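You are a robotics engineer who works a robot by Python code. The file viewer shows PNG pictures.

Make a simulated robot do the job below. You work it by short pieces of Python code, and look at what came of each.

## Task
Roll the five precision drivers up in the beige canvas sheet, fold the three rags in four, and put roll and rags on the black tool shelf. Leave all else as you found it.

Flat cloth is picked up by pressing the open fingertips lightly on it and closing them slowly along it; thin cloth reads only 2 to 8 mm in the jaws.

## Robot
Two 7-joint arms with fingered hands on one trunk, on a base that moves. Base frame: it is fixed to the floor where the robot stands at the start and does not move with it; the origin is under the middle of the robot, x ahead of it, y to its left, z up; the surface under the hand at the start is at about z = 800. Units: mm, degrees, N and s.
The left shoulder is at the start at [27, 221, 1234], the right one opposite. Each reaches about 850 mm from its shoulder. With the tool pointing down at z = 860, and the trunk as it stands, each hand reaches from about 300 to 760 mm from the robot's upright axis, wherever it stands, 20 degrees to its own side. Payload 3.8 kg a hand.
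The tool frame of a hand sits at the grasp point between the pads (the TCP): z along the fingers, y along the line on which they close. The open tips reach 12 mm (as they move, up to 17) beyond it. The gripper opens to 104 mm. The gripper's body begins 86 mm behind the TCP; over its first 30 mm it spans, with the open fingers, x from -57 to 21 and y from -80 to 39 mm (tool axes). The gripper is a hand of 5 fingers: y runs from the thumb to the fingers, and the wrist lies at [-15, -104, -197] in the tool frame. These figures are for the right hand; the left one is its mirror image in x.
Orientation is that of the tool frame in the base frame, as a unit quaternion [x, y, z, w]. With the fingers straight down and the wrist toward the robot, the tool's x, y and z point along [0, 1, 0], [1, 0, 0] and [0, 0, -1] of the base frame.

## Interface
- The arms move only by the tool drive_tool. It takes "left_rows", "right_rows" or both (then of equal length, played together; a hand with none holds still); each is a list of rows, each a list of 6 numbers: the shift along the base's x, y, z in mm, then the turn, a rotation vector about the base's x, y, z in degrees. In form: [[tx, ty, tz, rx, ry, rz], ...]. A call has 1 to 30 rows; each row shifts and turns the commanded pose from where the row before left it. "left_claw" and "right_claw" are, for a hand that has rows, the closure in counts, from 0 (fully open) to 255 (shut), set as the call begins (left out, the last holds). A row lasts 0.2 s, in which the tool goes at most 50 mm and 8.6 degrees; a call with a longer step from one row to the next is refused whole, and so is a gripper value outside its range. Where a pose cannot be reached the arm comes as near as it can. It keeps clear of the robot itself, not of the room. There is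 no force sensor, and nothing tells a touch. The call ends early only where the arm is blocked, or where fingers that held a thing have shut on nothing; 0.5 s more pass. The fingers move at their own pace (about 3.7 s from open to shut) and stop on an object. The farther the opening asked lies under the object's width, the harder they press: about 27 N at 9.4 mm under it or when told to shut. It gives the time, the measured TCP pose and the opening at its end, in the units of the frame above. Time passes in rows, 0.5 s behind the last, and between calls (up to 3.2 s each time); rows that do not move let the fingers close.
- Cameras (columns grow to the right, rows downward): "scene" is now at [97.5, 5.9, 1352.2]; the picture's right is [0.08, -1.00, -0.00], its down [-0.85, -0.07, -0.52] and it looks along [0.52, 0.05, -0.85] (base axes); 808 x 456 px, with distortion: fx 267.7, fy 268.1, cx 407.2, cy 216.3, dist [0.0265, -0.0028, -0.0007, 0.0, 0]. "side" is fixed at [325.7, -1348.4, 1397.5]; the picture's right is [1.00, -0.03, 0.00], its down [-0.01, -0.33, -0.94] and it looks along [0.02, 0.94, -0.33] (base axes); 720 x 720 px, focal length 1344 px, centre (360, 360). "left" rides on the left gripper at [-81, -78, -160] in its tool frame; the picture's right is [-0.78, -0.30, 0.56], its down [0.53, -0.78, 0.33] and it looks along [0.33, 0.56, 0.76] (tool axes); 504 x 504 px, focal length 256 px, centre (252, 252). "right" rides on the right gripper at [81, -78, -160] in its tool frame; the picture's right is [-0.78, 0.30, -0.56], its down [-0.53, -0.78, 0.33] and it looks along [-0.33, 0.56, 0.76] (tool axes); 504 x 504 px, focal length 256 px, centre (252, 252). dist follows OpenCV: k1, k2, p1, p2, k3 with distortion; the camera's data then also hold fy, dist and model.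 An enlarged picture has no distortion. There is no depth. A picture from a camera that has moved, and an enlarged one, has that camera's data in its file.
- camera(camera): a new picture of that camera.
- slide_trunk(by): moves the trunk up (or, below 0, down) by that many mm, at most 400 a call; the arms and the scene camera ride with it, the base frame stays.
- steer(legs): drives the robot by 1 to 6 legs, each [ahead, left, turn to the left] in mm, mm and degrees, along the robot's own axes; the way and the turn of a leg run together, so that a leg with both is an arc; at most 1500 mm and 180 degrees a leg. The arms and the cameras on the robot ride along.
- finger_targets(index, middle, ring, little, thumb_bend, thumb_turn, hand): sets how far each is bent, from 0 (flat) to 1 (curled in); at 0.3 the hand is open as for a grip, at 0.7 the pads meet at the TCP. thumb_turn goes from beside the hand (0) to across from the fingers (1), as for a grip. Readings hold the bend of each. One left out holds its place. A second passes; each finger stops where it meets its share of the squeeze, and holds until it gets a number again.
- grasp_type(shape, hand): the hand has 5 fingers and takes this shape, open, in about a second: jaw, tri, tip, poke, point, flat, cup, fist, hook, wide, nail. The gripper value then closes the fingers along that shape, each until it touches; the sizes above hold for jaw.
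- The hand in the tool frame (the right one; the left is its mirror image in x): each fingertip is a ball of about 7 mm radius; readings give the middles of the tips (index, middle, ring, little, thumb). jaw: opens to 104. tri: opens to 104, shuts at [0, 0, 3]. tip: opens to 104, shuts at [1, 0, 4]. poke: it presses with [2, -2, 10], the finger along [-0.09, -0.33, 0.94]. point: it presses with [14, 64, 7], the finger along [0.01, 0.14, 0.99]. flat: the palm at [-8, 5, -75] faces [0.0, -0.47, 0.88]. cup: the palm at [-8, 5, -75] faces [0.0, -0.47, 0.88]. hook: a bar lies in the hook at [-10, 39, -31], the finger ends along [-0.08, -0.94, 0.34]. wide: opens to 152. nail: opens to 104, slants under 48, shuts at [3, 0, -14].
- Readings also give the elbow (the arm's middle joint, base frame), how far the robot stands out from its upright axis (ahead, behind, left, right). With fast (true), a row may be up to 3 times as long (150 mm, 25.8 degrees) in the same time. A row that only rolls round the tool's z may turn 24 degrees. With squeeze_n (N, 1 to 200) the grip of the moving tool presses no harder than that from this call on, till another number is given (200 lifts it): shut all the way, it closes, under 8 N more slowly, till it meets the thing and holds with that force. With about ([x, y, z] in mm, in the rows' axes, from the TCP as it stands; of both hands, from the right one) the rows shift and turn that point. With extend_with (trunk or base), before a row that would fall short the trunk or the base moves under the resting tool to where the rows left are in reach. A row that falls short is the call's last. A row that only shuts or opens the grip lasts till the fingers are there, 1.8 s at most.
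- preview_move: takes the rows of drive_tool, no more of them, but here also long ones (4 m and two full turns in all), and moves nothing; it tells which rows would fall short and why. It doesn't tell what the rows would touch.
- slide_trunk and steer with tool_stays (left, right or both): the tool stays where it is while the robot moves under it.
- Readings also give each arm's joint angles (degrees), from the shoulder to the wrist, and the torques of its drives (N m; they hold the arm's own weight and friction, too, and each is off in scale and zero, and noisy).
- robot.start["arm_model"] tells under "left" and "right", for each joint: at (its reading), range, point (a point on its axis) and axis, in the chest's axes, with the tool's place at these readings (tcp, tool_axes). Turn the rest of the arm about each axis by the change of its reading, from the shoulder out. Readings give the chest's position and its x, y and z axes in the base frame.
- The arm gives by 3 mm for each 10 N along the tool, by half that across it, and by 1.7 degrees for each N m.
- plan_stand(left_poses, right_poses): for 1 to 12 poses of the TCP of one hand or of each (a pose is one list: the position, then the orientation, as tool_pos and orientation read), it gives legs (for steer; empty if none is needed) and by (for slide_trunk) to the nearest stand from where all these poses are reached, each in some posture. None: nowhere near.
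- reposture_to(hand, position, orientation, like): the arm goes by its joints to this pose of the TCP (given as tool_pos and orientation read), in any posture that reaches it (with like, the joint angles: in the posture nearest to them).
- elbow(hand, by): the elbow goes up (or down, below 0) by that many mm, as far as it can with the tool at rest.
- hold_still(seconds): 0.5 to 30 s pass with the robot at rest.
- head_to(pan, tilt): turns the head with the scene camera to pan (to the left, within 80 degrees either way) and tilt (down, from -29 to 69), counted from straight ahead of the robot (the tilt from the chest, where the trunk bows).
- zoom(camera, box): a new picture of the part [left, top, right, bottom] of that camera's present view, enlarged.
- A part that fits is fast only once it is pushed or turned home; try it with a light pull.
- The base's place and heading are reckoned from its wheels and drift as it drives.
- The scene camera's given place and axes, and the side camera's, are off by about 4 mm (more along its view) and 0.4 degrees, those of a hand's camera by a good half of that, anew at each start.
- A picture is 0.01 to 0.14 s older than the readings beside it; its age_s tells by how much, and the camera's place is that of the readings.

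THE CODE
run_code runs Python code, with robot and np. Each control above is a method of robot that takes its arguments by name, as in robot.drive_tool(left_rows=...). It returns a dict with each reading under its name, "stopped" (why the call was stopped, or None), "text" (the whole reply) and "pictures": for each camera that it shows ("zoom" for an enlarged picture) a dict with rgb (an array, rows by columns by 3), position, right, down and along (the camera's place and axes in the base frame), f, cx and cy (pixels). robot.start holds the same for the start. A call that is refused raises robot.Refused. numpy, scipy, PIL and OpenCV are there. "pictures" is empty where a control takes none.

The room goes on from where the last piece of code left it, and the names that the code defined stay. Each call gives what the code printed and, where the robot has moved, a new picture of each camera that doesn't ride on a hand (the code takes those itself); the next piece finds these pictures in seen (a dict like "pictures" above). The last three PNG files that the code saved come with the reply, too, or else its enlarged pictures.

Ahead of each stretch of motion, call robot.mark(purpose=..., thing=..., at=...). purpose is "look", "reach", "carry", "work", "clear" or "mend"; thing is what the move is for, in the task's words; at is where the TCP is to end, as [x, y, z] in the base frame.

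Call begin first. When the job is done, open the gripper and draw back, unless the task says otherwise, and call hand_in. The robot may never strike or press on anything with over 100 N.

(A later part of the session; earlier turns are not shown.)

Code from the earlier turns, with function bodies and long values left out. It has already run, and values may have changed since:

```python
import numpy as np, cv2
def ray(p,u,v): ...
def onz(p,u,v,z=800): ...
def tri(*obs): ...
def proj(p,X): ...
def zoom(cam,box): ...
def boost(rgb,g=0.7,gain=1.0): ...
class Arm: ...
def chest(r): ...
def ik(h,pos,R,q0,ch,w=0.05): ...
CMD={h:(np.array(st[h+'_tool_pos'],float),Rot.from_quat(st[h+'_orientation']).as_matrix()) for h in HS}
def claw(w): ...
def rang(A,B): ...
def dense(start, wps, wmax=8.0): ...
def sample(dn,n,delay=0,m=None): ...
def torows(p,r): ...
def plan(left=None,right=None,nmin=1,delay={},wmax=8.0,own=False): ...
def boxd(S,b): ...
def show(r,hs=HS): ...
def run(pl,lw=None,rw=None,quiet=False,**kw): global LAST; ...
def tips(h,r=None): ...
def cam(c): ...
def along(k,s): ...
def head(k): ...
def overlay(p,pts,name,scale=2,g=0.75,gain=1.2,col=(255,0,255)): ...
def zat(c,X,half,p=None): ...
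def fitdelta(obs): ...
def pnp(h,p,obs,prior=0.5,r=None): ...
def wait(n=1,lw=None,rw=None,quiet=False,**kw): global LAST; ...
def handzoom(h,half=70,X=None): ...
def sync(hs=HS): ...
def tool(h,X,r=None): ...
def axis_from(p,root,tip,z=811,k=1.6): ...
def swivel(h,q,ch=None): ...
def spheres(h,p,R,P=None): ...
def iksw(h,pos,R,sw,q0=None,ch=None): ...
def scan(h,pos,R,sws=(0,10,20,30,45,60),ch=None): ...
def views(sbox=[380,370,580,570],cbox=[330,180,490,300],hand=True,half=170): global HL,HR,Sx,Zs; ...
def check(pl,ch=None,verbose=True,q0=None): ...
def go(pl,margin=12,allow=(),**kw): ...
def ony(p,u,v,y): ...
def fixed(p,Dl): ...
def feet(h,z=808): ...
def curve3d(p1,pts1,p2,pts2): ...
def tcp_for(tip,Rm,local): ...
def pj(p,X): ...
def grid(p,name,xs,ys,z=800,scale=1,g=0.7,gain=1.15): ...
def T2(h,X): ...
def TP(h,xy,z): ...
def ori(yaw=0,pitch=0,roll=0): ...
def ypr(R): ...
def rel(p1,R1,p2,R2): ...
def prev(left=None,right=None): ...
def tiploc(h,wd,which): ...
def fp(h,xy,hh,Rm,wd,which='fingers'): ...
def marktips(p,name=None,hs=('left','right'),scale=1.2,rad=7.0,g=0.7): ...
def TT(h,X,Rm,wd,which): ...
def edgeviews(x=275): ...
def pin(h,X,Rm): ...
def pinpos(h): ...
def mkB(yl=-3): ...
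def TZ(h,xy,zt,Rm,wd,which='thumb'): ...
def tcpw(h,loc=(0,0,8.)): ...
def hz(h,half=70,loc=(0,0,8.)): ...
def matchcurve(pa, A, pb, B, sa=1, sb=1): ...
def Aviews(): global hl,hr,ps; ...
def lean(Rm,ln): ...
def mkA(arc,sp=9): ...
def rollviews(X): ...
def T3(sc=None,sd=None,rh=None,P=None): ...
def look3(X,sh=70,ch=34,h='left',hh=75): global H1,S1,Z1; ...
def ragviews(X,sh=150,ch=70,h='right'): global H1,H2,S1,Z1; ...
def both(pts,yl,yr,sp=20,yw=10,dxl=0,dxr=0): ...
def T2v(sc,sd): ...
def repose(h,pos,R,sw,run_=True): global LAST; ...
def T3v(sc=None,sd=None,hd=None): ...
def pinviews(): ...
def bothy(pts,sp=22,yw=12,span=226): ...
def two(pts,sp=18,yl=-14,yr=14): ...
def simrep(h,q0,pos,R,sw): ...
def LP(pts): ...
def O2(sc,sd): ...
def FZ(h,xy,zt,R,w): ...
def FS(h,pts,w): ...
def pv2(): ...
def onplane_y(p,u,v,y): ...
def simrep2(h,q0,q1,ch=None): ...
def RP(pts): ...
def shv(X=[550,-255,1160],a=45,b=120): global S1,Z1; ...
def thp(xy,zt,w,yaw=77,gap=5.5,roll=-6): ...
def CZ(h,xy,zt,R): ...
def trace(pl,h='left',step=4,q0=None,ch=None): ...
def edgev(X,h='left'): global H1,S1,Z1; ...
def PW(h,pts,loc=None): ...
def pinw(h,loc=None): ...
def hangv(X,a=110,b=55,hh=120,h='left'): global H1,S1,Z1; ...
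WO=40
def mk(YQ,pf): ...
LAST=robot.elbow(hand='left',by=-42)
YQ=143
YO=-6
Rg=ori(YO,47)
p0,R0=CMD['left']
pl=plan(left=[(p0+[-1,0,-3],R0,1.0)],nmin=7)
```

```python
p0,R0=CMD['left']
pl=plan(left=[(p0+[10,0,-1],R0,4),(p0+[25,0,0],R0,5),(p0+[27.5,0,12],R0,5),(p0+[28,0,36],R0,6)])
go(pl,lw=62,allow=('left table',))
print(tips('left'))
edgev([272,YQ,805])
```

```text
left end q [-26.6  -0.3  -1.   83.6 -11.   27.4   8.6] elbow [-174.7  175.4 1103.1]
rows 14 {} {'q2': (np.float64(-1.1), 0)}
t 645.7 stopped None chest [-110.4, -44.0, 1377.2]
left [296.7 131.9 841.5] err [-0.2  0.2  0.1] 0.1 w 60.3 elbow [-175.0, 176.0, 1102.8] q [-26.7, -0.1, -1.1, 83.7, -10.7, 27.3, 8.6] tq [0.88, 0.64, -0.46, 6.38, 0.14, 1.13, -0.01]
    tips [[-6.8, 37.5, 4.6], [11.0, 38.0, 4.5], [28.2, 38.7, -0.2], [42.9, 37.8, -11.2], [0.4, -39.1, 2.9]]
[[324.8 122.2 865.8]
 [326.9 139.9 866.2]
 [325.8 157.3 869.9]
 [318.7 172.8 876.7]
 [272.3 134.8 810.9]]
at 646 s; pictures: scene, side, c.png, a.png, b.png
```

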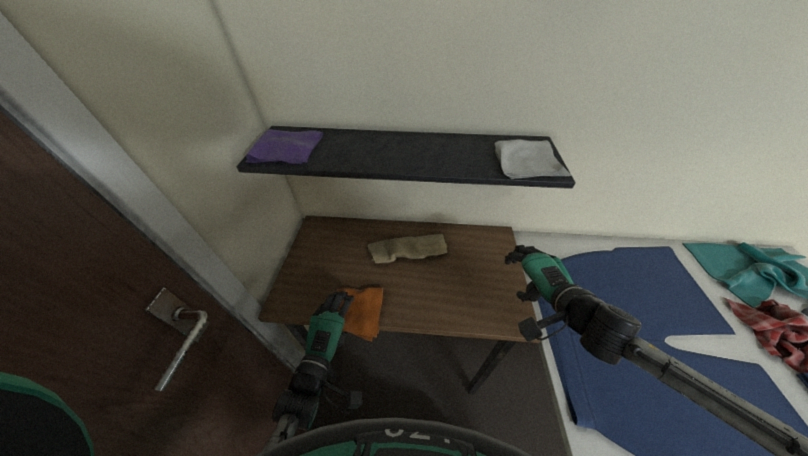

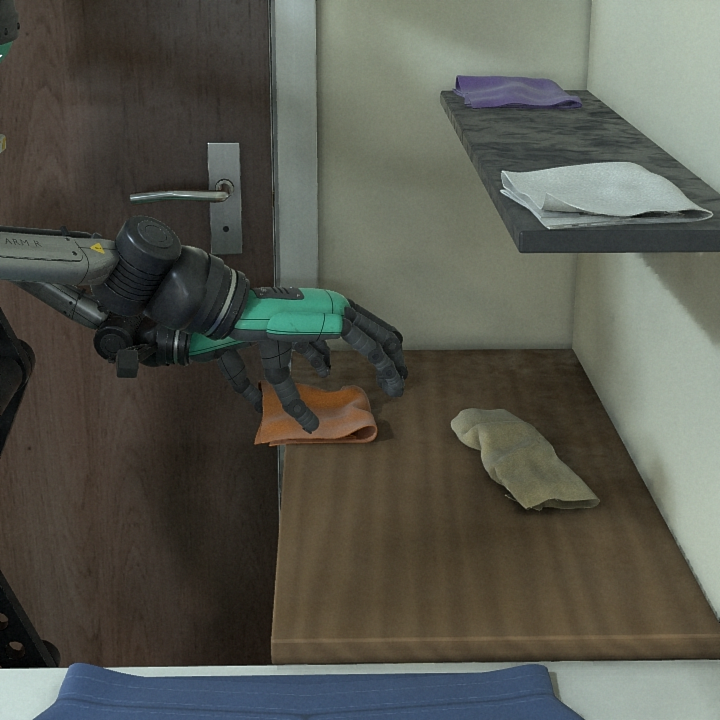

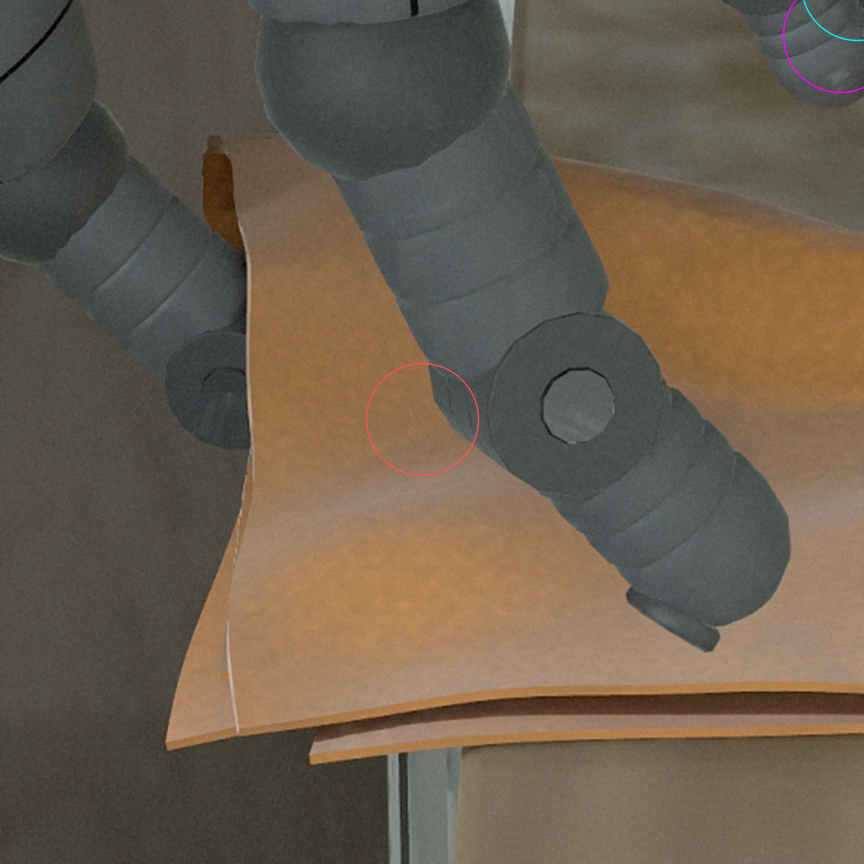

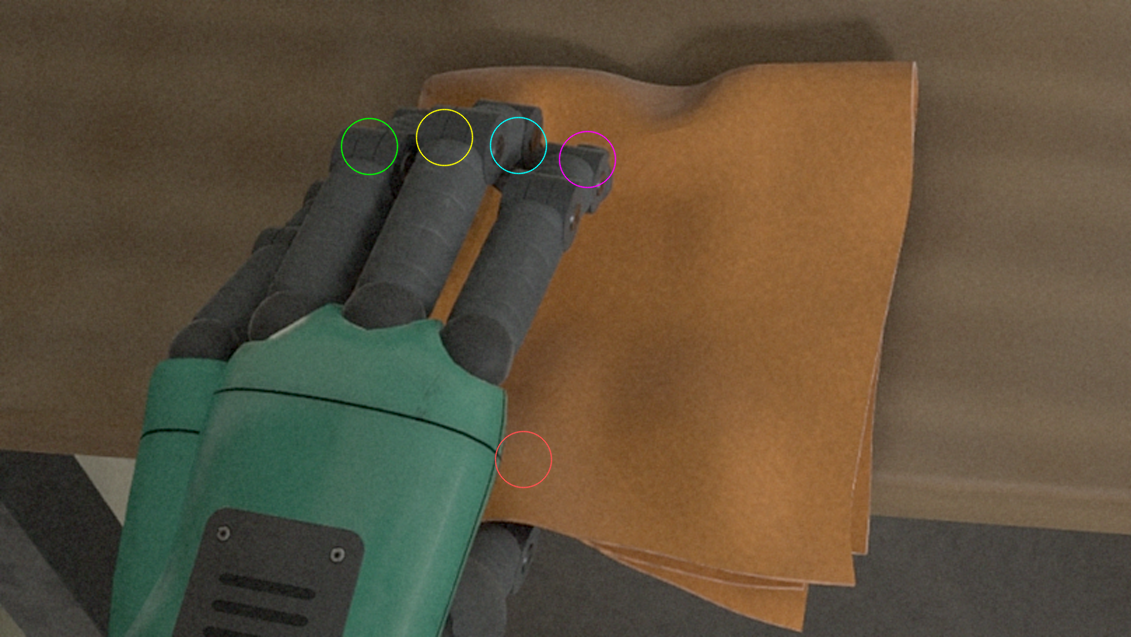

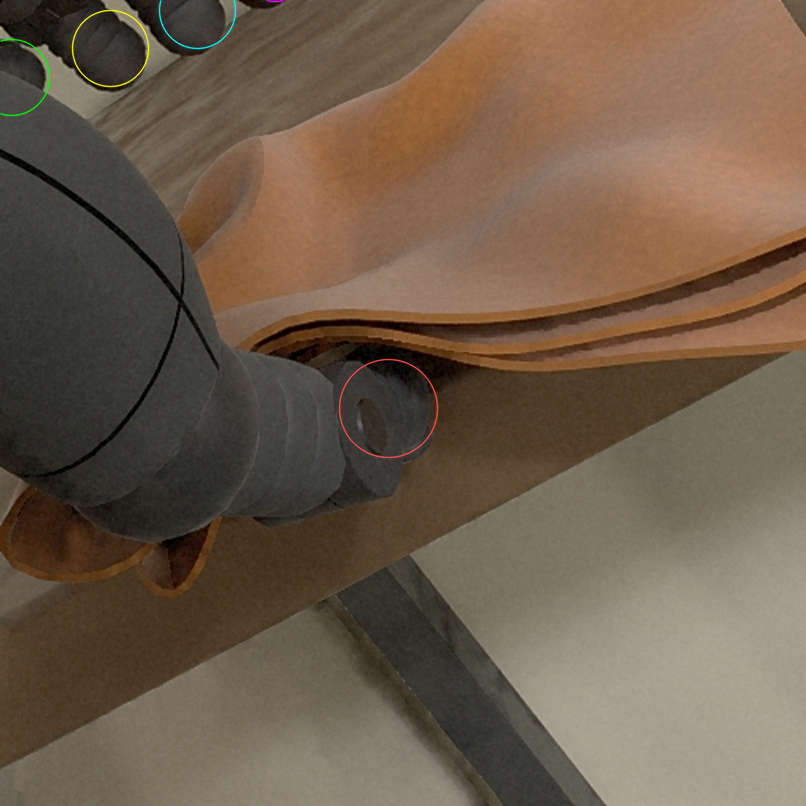

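```python
p0,R0=CMD['left']
robot.mark(purpose='reach',thing='orange rag',at=[float(v) for v in p0-R0[:,1]*23])
pl=plan(left=[(p0-R0[:,1]*23,R0,2.1)],nmin=12)
go(pl,lw=0,squeeze_n=18,allow=('left table',))
print(tips('left'))
edgev([275,YQ,810])
```

```text
left end q [-26.8  -0.4  -0.6  79.9 -10.6  31.3   7.9] elbow [-175.8  174.9 1103.5]
rows 12 {} {'q2': (np.float64(-0.4), 10)}
t 648.6 stopped None chest [-110.4, -44.0, 1377.2]
left [281.3 132.7 824.7] err [-0.  -0.6  0.1] 0.2 w 0.0 elbow [-175.8, 174.9, 1104.0] q [-26.8, -0.4, -0.7, 79.9, -10.5, 31.4, 8.0] tq [0.54, 0.07, -0.46, 5.79, 0.14, 0.98, -0.02]
    tips [[-5.9, 3.1, 4.4], [11.9, 1.9, 4.9], [27.0, -0.1, 0.3], [43.2, 43.1, -12.2], [-0.4, -15.0, 3.8]]
[[286.  126.3 824. ]
 [287.4 144.  822.7]
 [284.3 159.5 824.3]
 [306.1 173.7 864.4]
 [273.9 133.  811.1]]
at 650 s; pictures: scene, side, c.png, a.png, b.png
```

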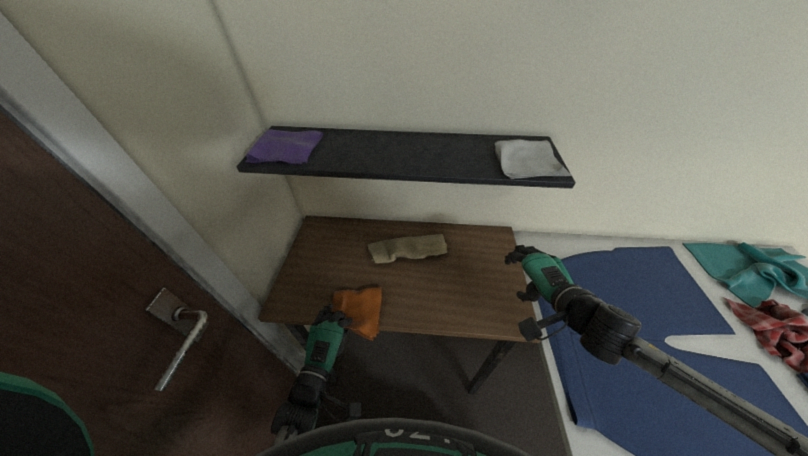

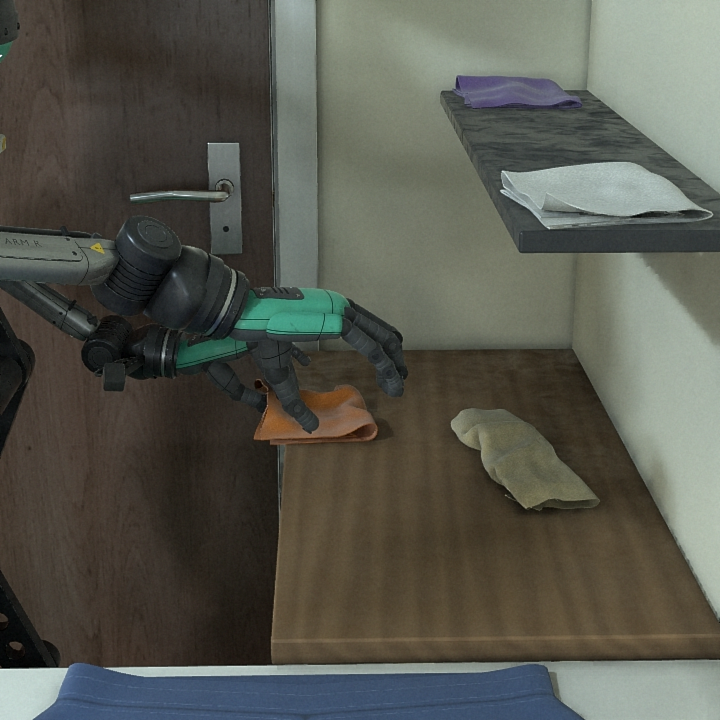

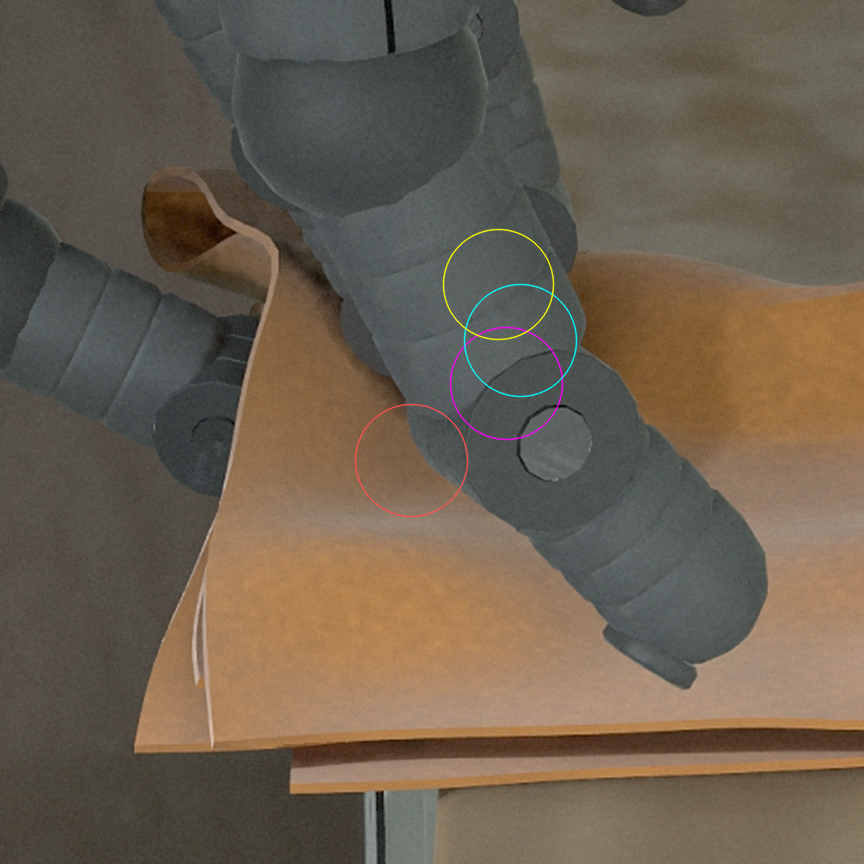

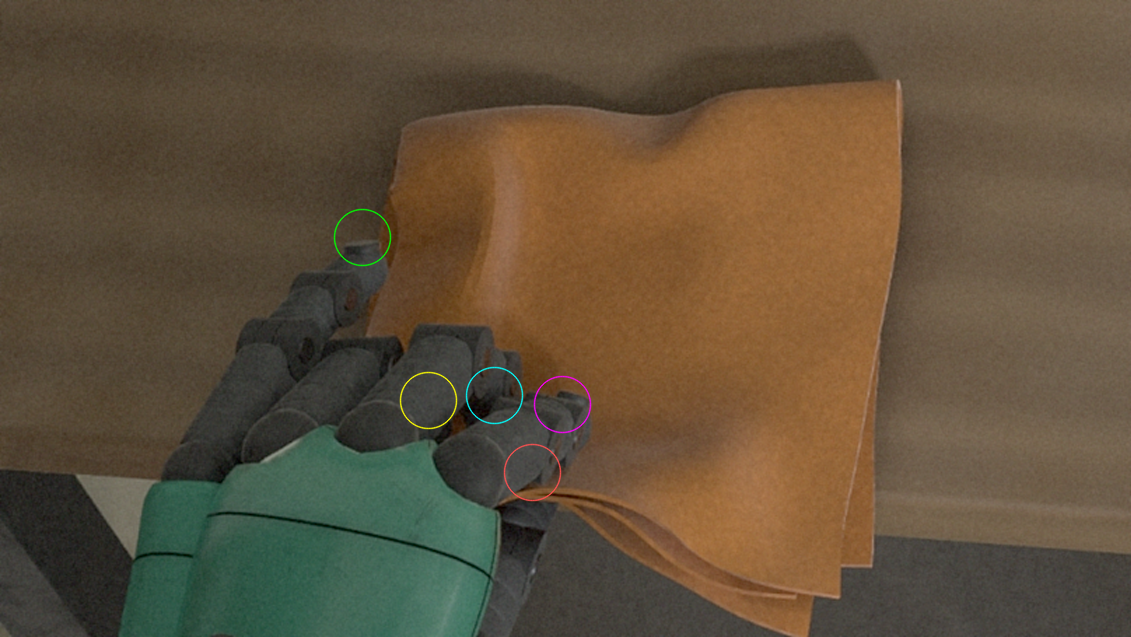

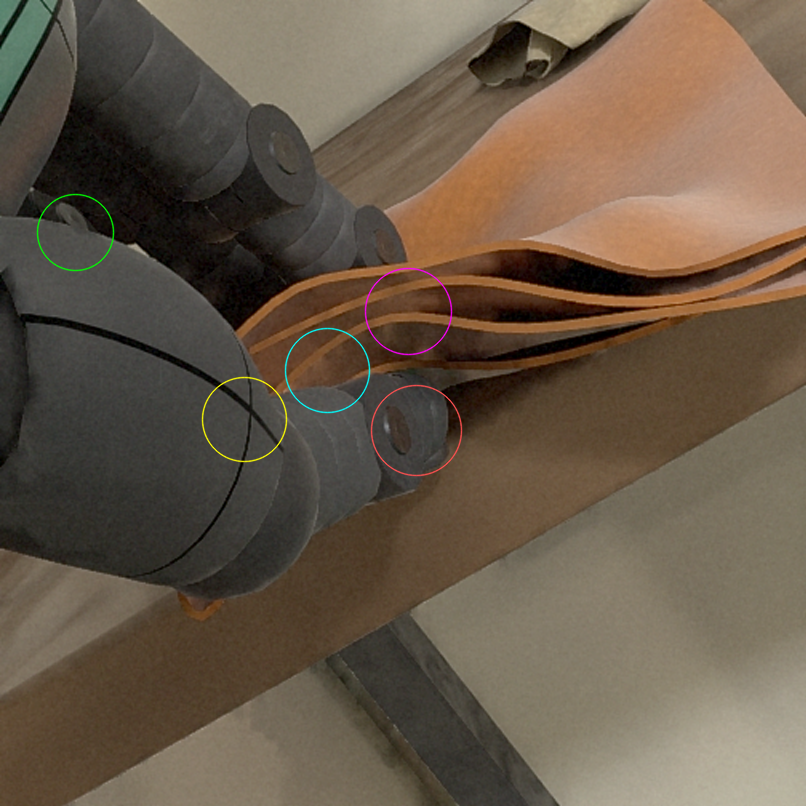

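```python
PINL=np.array([0,-6,4.])
print(pinw('left'))
robot.mark(purpose='carry',thing='orange rag',at=[520.,152.,1175.])
W_=PW('left',[((284,143,830),YO,47,6),((305,142,868),YO,47,12),((345,138,935),YO+1,47,18),((372,128,1010),-2,46,28)])
pl=plan(left=W_);trace(pl,step=2)
go(pl,allow=('left table',))
print(swivel('left',np.array(LAST['left_joint angles'])))
W_=PW('left',[((392,120,1120),0,45,32),((402,125,1210),2,45,36),((428,135,1288),2,45,30),((490,150,1300),0,44,26)])
W2=PW('left',[((570,161,1298),-5,44,22),((598,162,1286),-7,44,12),((597,162,1262),-7,44,7)])
pl=plan(left=W_+W2);trace(pl,step=3);check(pl)
hangv([380,130,960])
```

```text
[278.7 143.5 812.4]
0 [281. 133. 825.] E [-176.  175. 1104.] q [-27.  -0.  -1.  80. -11.  31.   8.] sw -2
2 [284. 133. 833.] E [-180.  176. 1105.] q [-28.  -0.  -1.  82. -11.  30.   8.] sw -2
4 [289. 133. 847.] E [-184.  177. 1107.] q [-29.   0.  -1.  86. -11.  27.   9.] sw -2
6 [300. 132. 868.] E [-187.  179. 1108.] q [-29.   1.  -2.  91. -11.  23.   9.] sw -1
8 [315. 131. 892.] E [-187.  181. 1108.] q [-29.   1.  -2.  96. -11.  18.  10.] sw 0
10 [334. 130. 922.] E [-183.  182. 1106.] q [-28.   1.  -3. 101. -11.  12.  10.] sw -1
12 [352. 127. 957.] E [-178.  180. 1104.] q [-27.   1.  -4. 107. -11.   4.  10.] sw -1
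14 [ 371.  120. 1009.] E [-170.  166. 1101.] q [-26.  -2.  -5. 115. -12.  -7.   9.] sw -6
15 [ 375.  118. 1022.] E [-167.  162. 1101.] q [-25.  -2.  -5. 117. -13.  -9.   9.] sw -7
left end q [-25.1  -2.5  -5.  117.1 -12.8  -9.3   8.6] elbow [-167.2  162.1 1100.8]
rows 15 {} {'q2': (np.float64(-2.5), 15)}
t 653.1 stopped None chest [-110.3, -44.0, 1377.2]
left [ 375.2  117.9 1022.9] err [ 0.4 -0.1  0.8] 0.4 w 0.0 elbow [-167.0, 163.0, 1100.9] q [-25.0, -2.4, -4.9, 117.1, -12.2, -9.3, 8.3] tq [3.0, -0.92, -1.19, 8.06, 0.01, 1.13, -0.05]
    tips [[-8.5, 1.7, 4.6], [10.5, 1.2, 5.2], [27.2, -0.6, -0.4], [43.5, 25.9, -11.8], [-1.4, -13.6, 4.1]]
(np.float64(-6.8), 375, array([-166.8,  162.4, 1100.7]))
0 [ 375.  118. 1022.] E [-167.  162. 1101.] q [-25.  -3.  -5. 117. -12.  -9.   8.] sw -7
3 [ 390.  111. 1097.] E [-146.  151. 1095.] q [-21.  -4.  -7. 127. -14. -25.   6.] sw -9
6 [ 401.  113. 1196.] E [ -92.  135. 1088.] q [-10.  -7.  -9. 136. -15. -45.   3.] sw -10
9 [ 420.  121. 1284.] E [  -4.  124. 1096.] q [  7. -10.  -8. 137. -13. -63.  -1.] sw -9
12 [ 485.  139. 1312.] E [  69.  137. 1122.] q [ 23.  -8.  -1. 124.  -6. -66.  -3.] sw -7
15 [ 549.  149. 1311.] E [ 108.  157. 1145.] q [ 32.  -4.   3. 109.   3. -60.  -7.] sw -5
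18 [ 593.  152. 1305.] E [ 131.  169. 1164.] q [ 38.  -2.   3.  97.   9. -55. -10.] sw -4
21 [ 601.  152. 1284.] E [ 127.  172. 1160.] q [ 36.  -1.   4.  95.  11. -51. -11.] sw -3
23 [ 600.  152. 1274.] E [ 122.  173. 1155.] q [ 35.  -1.   4.  95.  11. -50. -12.] sw -3
left end q [ 35.1  -1.2   3.6  95.1  11.2 -50.1 -11.7] elbow [ 121.7  172.5 1155.3]
rows 23 {'left back': (44, 1, 19)} {'q2': (np.float64(-9.7), 9)}
at 654 s; pictures: scene, side, c.png, a.png, b.png
```

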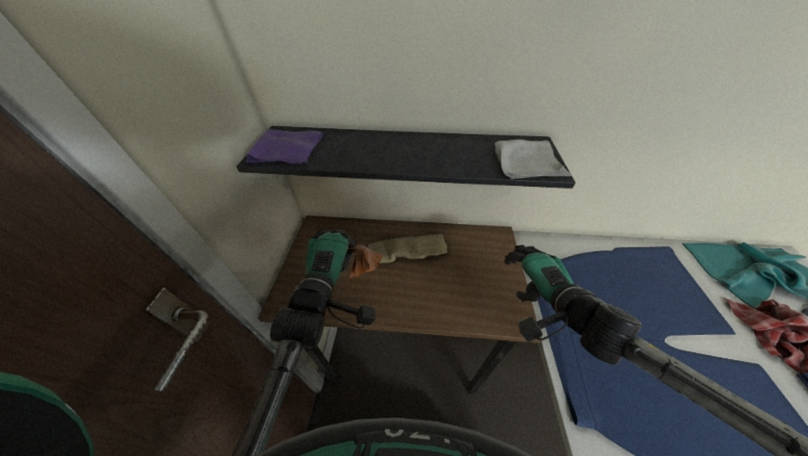

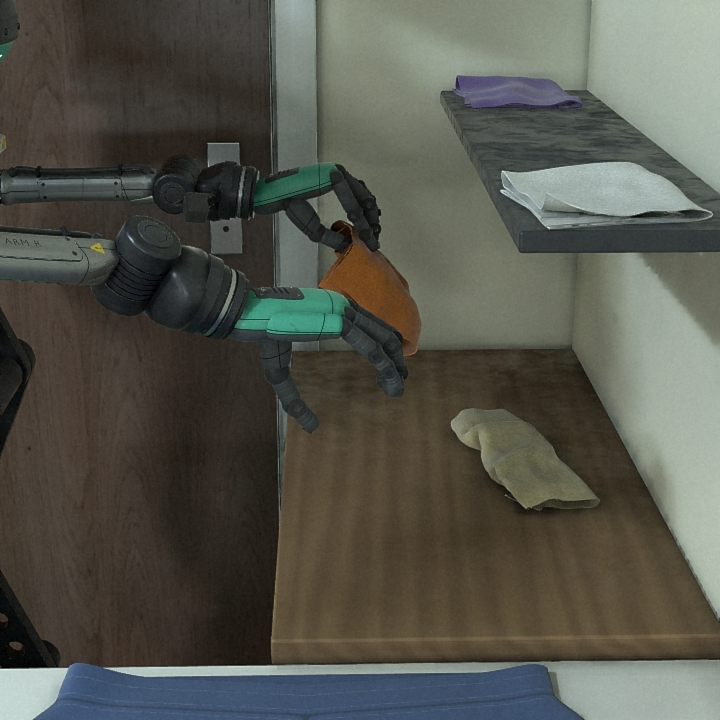

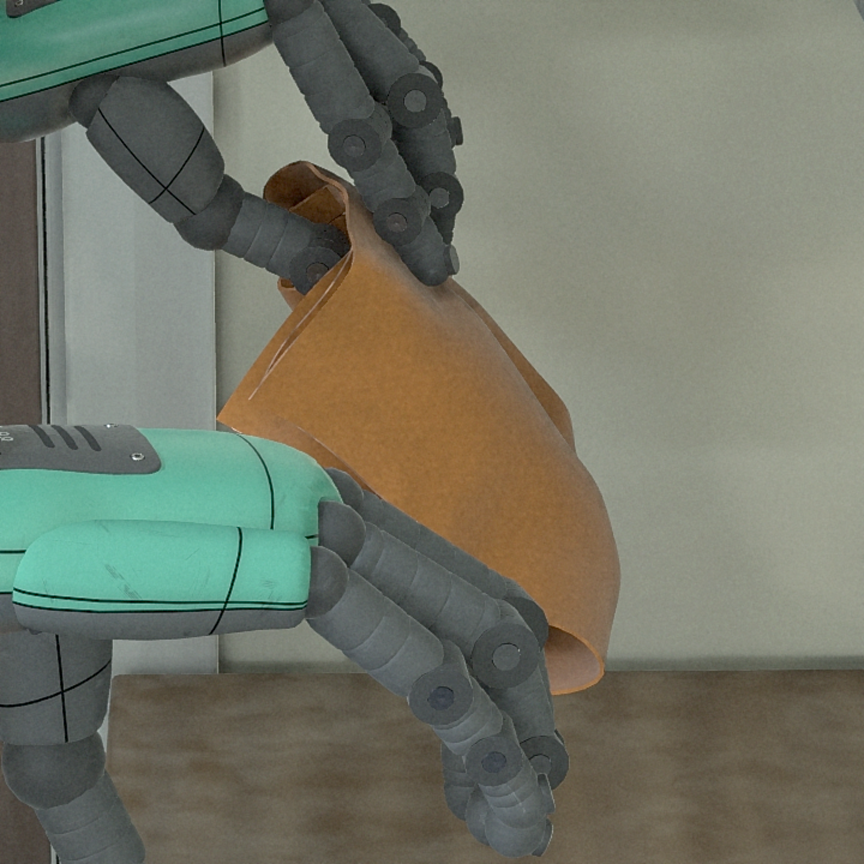

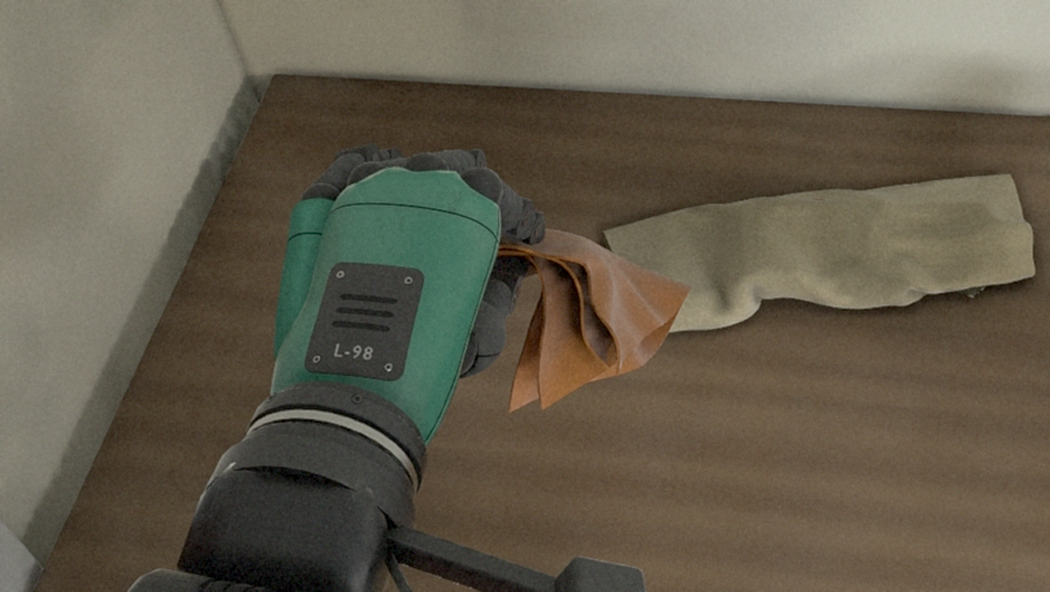

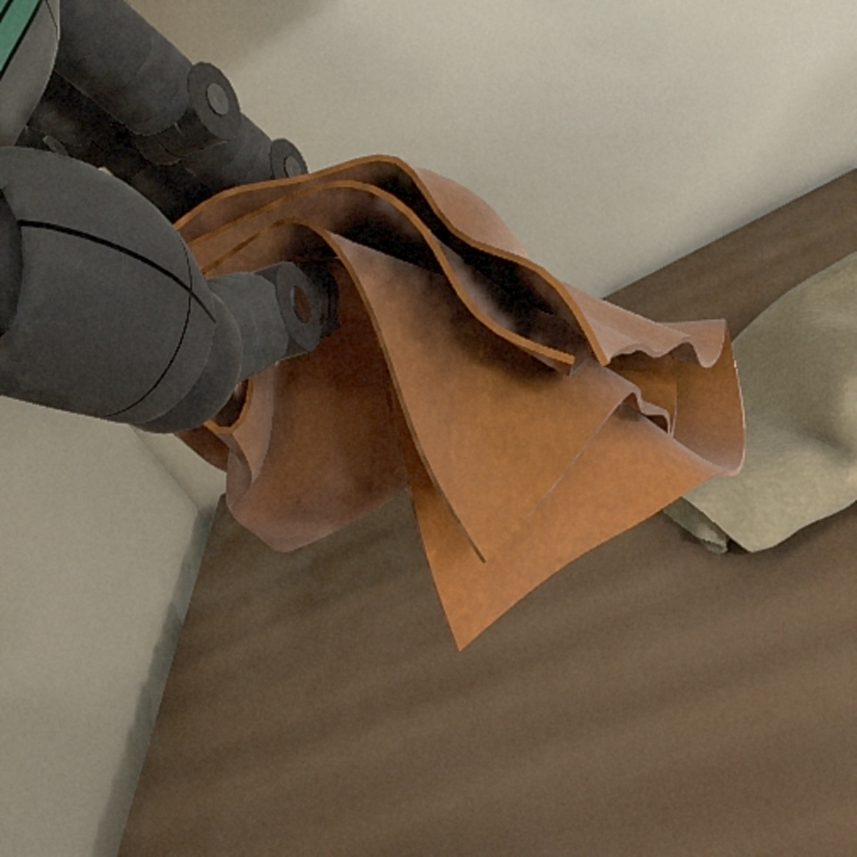

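```python
W_=PW('left',[((388,122,1120),0,45,32),((395,126,1210),0,45,36),((415,135,1285),0,45,30),((480,146,1297),-2,44,26)])
W2=PW('left',[((555,152,1295),-5,44,22),((584,153,1282),-6,44,12),((583,153,1258),-6,44,7)])
go(plan(left=W_))
assert LAST['left_elbow'][1]<260
go(plan(left=W2))
hangv([590,153,1200],a=90)
```

```text
left end q [ 22.4  -4.6  -1.4 124.6  -1.9 -66.   -2.8] elbow [  67.9  152.5 1119.6]
rows 13 {} {'q2': (np.float64(-6.4), 9)}
t 657.1 stopped None chest [-110.3, -44.1, 1376.7]
left [ 483.4  135.8 1309.8] err [ 0.4 -0.1  0.8] 0.2 w 0.0 elbow [72.9, 243.0, 1130.1] q [24.2, 14.0, -9.2, 124.5, 1.8, -65.9, 15.7] tq [11.04, 1.33, 2.06, 5.46, -0.32, 1.23, 0.01]
    tips [[-8.5, 1.7, 4.6], [10.5, 1.2, 5.2], [27.2, -0.6, -0.4], [41.6, 11.8, -12.9], [-0.8, -12.6, 2.9]]
left end q [ 33.4  14.1 -10.2  99.1   9.7 -48.6  10. ] elbow [ 110.8  242.5 1155.3]
rows 11 {} {'q2': (np.float64(14.0), 0)}
t 660.2 stopped None chest [-110.1, -44.0, 1376.7]
left [ 586.7  142.5 1270.2] err [ 0.7 -0.3  0.2] 0.1 w 0.0 elbow [112.0, 242.0, 1156.0] q [33.6, 13.9, -10.3, 98.9, 9.6, -48.8, 10.0] tq [14.39, 1.35, 2.51, 6.55, -0.09, 1.08, -0.02]
    tips [[-8.5, 1.7, 4.6], [10.5, 1.2, 5.2], [27.2, -0.6, -0.4], [41.6, 11.8, -12.9], [-0.8, -12.6, 2.9]]
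at 661 s; pictures: scene, side, c.png, a.png, b.png
```

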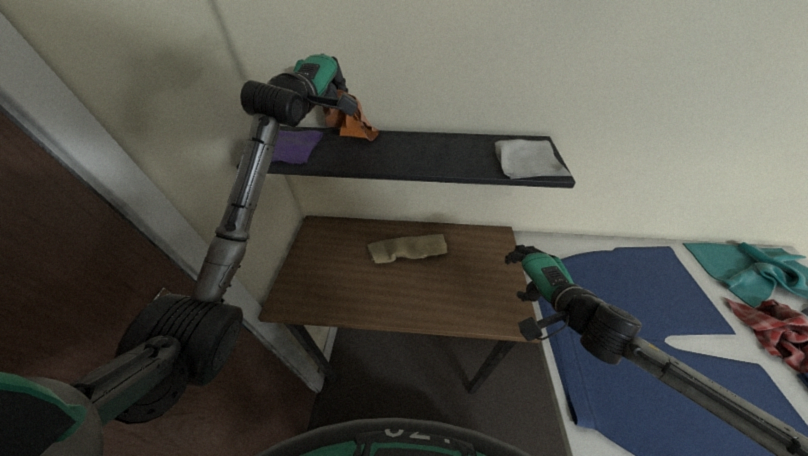

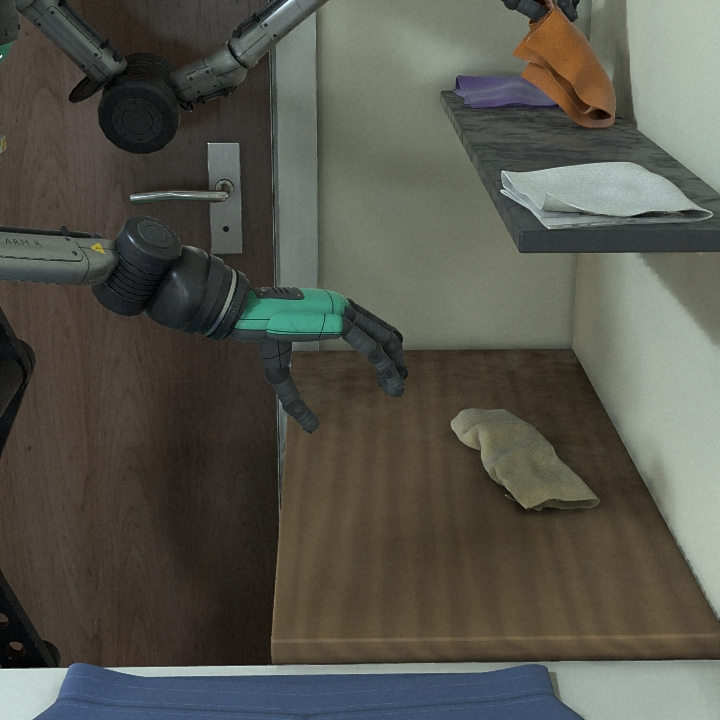

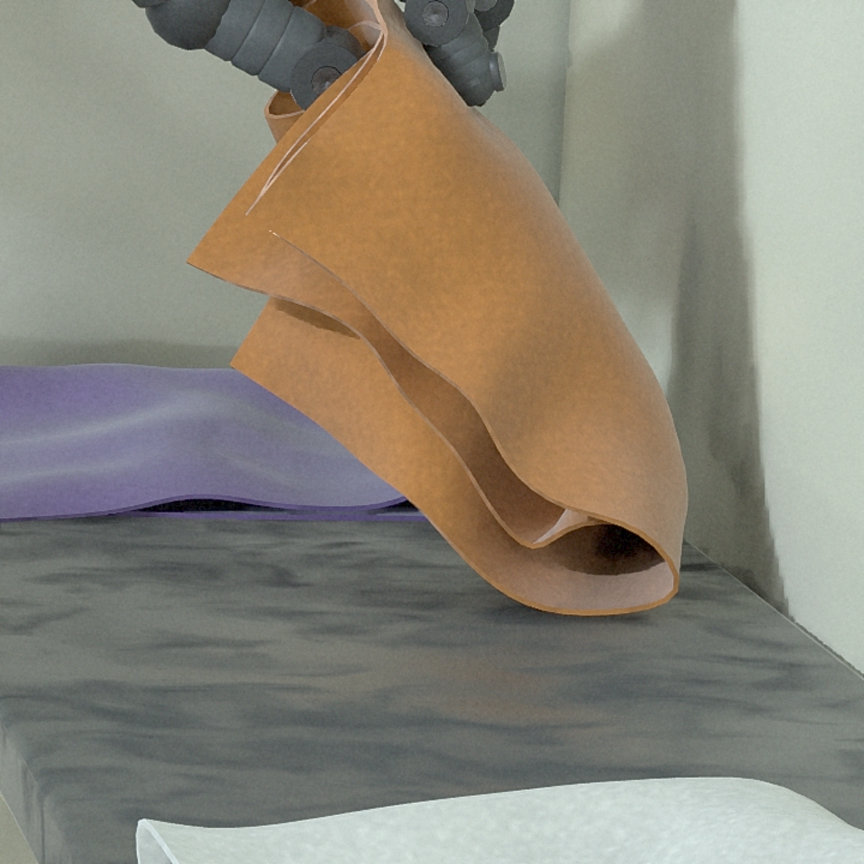

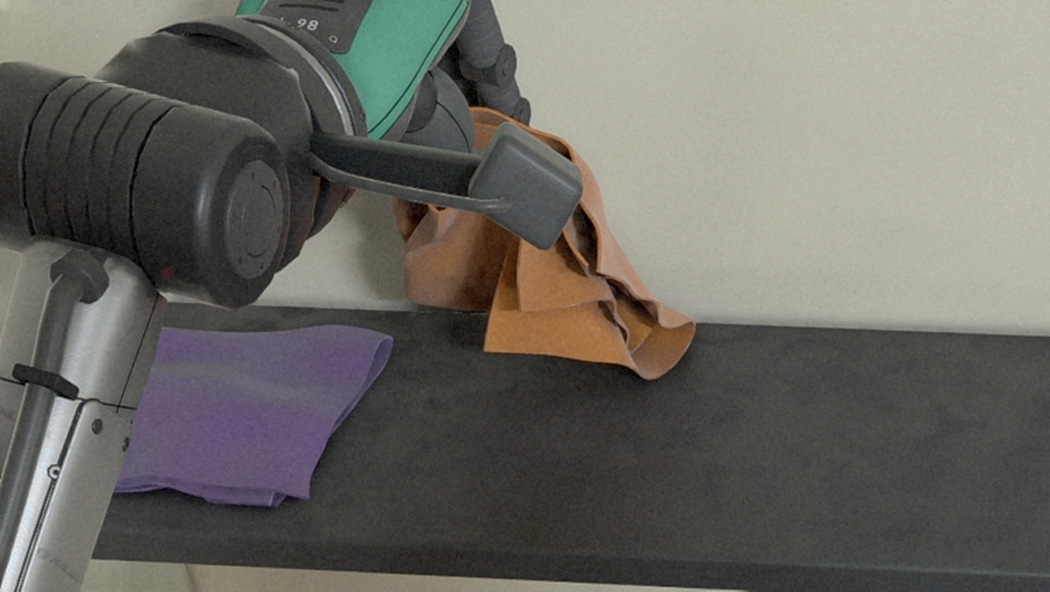

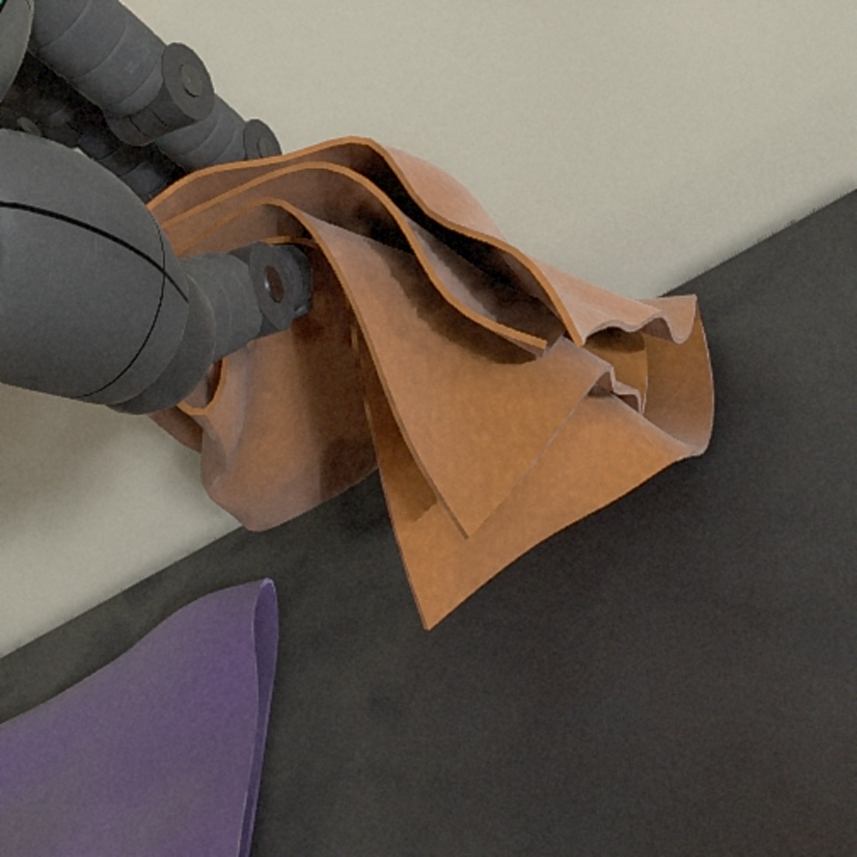

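```python
W3=PW('left',[((570,155,1236),-6,44,8),((548,161,1212),-6,46,8),((535,165,1196),-6,47,6)])
go(plan(left=W3))
hangv([575,153,1175],a=85,b=46)
```

```text
left end q [ 16.6  15.9  -7.4 108.7   7.7 -38.9  10.9] elbow [  38.7  253.5 1115.2]
rows 12 {} {'q2': (np.float64(14.0), 0)}
t 663.3 stopped None chest [-110.2, -43.9, 1376.7]
left [ 538.3  154.7 1208.5] err [ 0.6 -0.2  0.4] 0.3 w 0.0 elbow [40.0, 255.0, 1117.1] q [17.1, 16.2, -7.5, 108.5, 8.3, -39.4, 10.8] tq [11.24, 2.04, 2.48, 6.96, -0.15, 1.06, -0.02]
    tips [[-8.5, 1.7, 4.6], [10.5, 1.2, 5.2], [27.2, -0.6, -0.4], [41.6, 11.8, -12.9], [-0.8, -12.6, 2.9]]
at 663 s; pictures: scene, side, c.png, a.png, b.png
```

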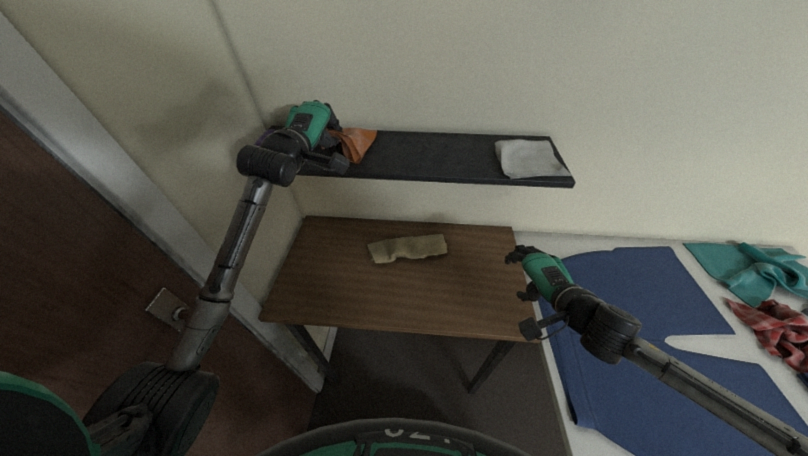

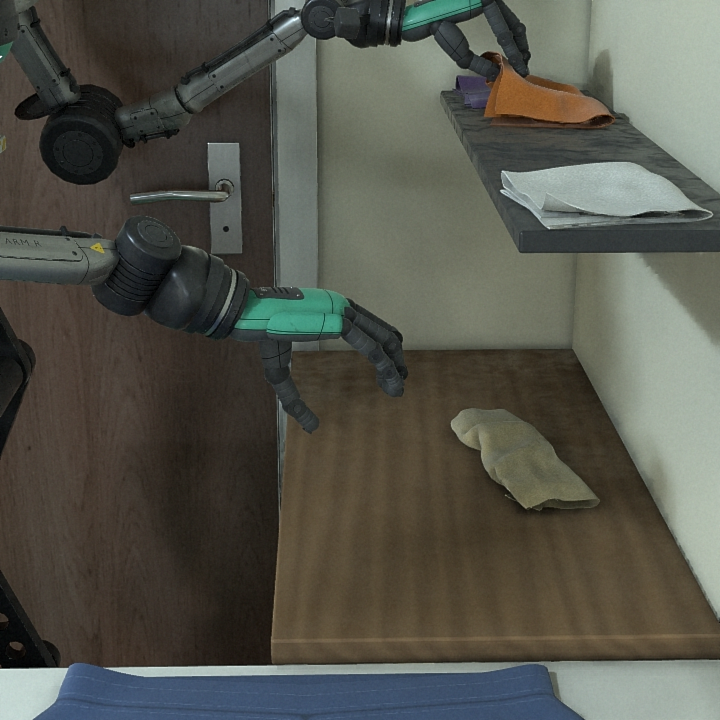

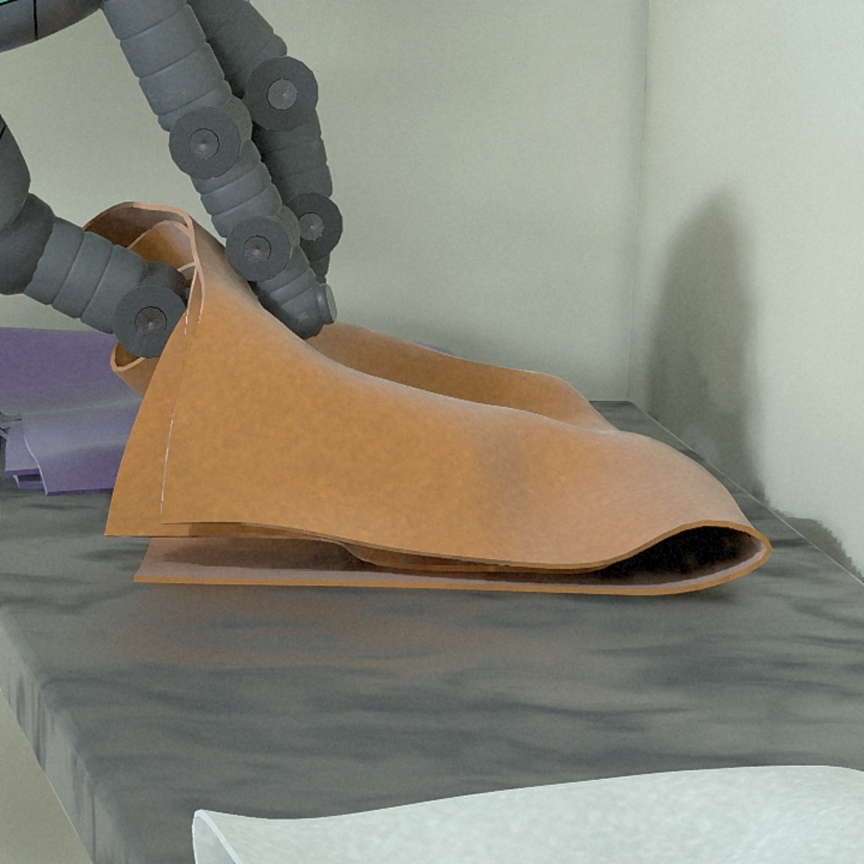

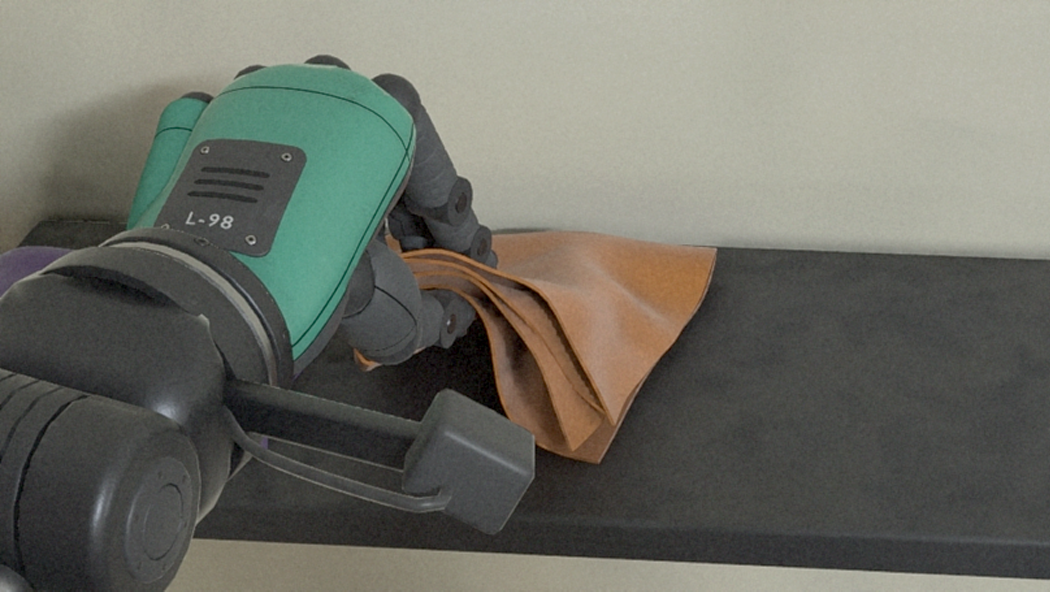

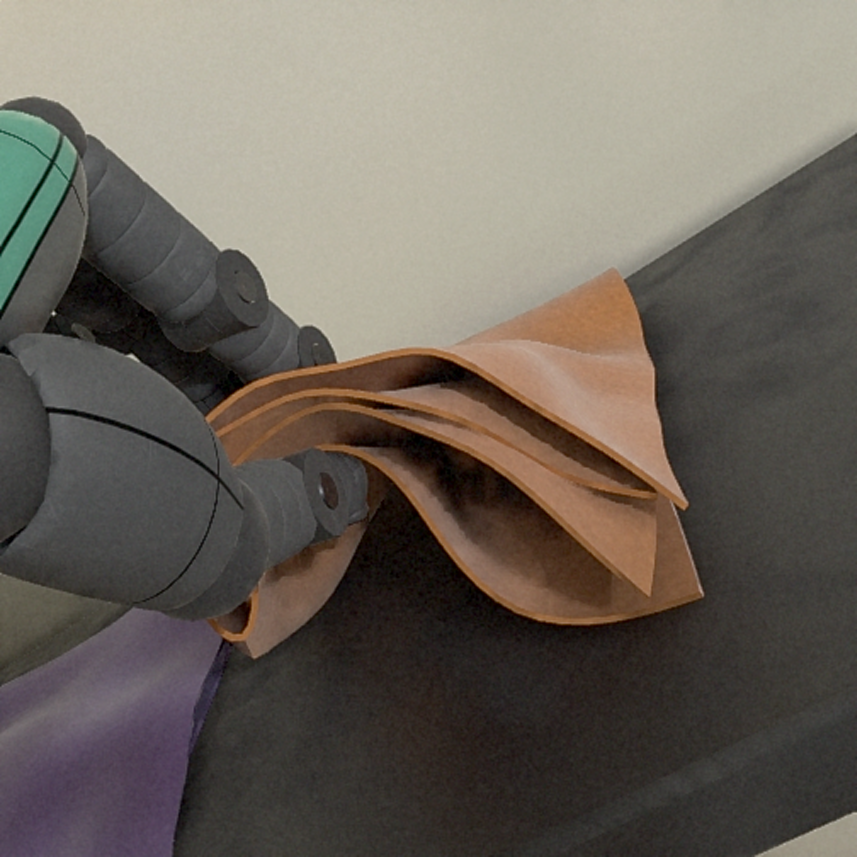

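```python
W3=PW('left',[((529,172,1180),-6,48,6),((527,175,1168),-6,48,4)])
go(plan(left=W3),allow=('left shelf',))
p0,R0=CMD['left']
robot.mark(purpose='clear',thing='orange rag',at=[float(v) for v in p0+[-44,-4,45]])
LAST=robot.finger_targets(index=0.5,middle=0.5,ring=0.5,little=0.5,hand='left')
print(LAST['left_bend'],LAST['stopped'],tips('left'))
pl=plan(left=[(p0+[-25,2,1],R0,7),(p0+[-38,0,18],ori(-5,42),12),(p0+[-42,-4,45],ori(-4,30),14)])
go(pl,allow=('left shelf',))
hangv([565,160,1160],a=75,b=42,hh=130)
```

```text
left end q [ 11.9  16.9  -6.3 108.3   8.  -32.9  10.7] elbow [  16.7  258.6 1108.6]
rows 8 {'left shelf': (21, 13, 8)} {'q2': (np.float64(15.9), 0)}
t 665.3 stopped None chest [-110.2, -44.0, 1376.7]
left [ 530.2  164.7 1180.7] err [ 0.7 -0.2  0.6] 0.5 w 0.0 elbow [18.0, 260.2, 1109.9] q [12.3, 17.1, -6.4, 108.2, 8.8, -33.4, 10.7] tq [10.33, 2.54, 2.57, 7.05, -0.11, 1.15, -0.02]
    tips [[-8.5, 1.7, 4.6], [10.5, 1.2, 5.2], [27.2, -0.6, -0.4], [41.6, 11.8, -12.9], [-0.8, -12.6, 2.9]]
[0.49, 0.54, 0.62, 0.5, 0.8, 1.0] None [[ 554.6  156.  1196.5]
 [ 553.4  173.4 1197. ]
 [ 545.1  189.4 1195.2]
 [ 550.   205.5 1215.5]
 [ 533.6  162.1 1192.6]]
left end q [ 22.   18.1  -7.  117.9  11.7 -69.9  12.4] elbow [  61.5  264.2 1129.4]
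rows 9 {'left shelf': (21, 13, 3)} {'q2': (np.float64(16.8), 0)}
t 669.3 stopped None chest [-110.2, -44.1, 1376.7]
left [ 488.5  160.7 1225.5] err [ 1.  -0.2  0.4] 0.4 w 15.3 elbow [62.0, 265.1, 1130.0] q [22.2, 18.4, -7.2, 117.7, 12.0, -69.8, 12.9] tq [10.99, 2.8, 2.84, 5.77, -0.19, 1.15, -0.06]
    tips [[-7.2, 42.1, 5.6], [11.3, 32.3, 4.7], [27.4, 34.3, 0.1], [42.6, 36.1, -12.2], [-3.2, 15.4, -7.8]]
at 669 s; pictures: scene, side, c.png, a.png, b.png
```

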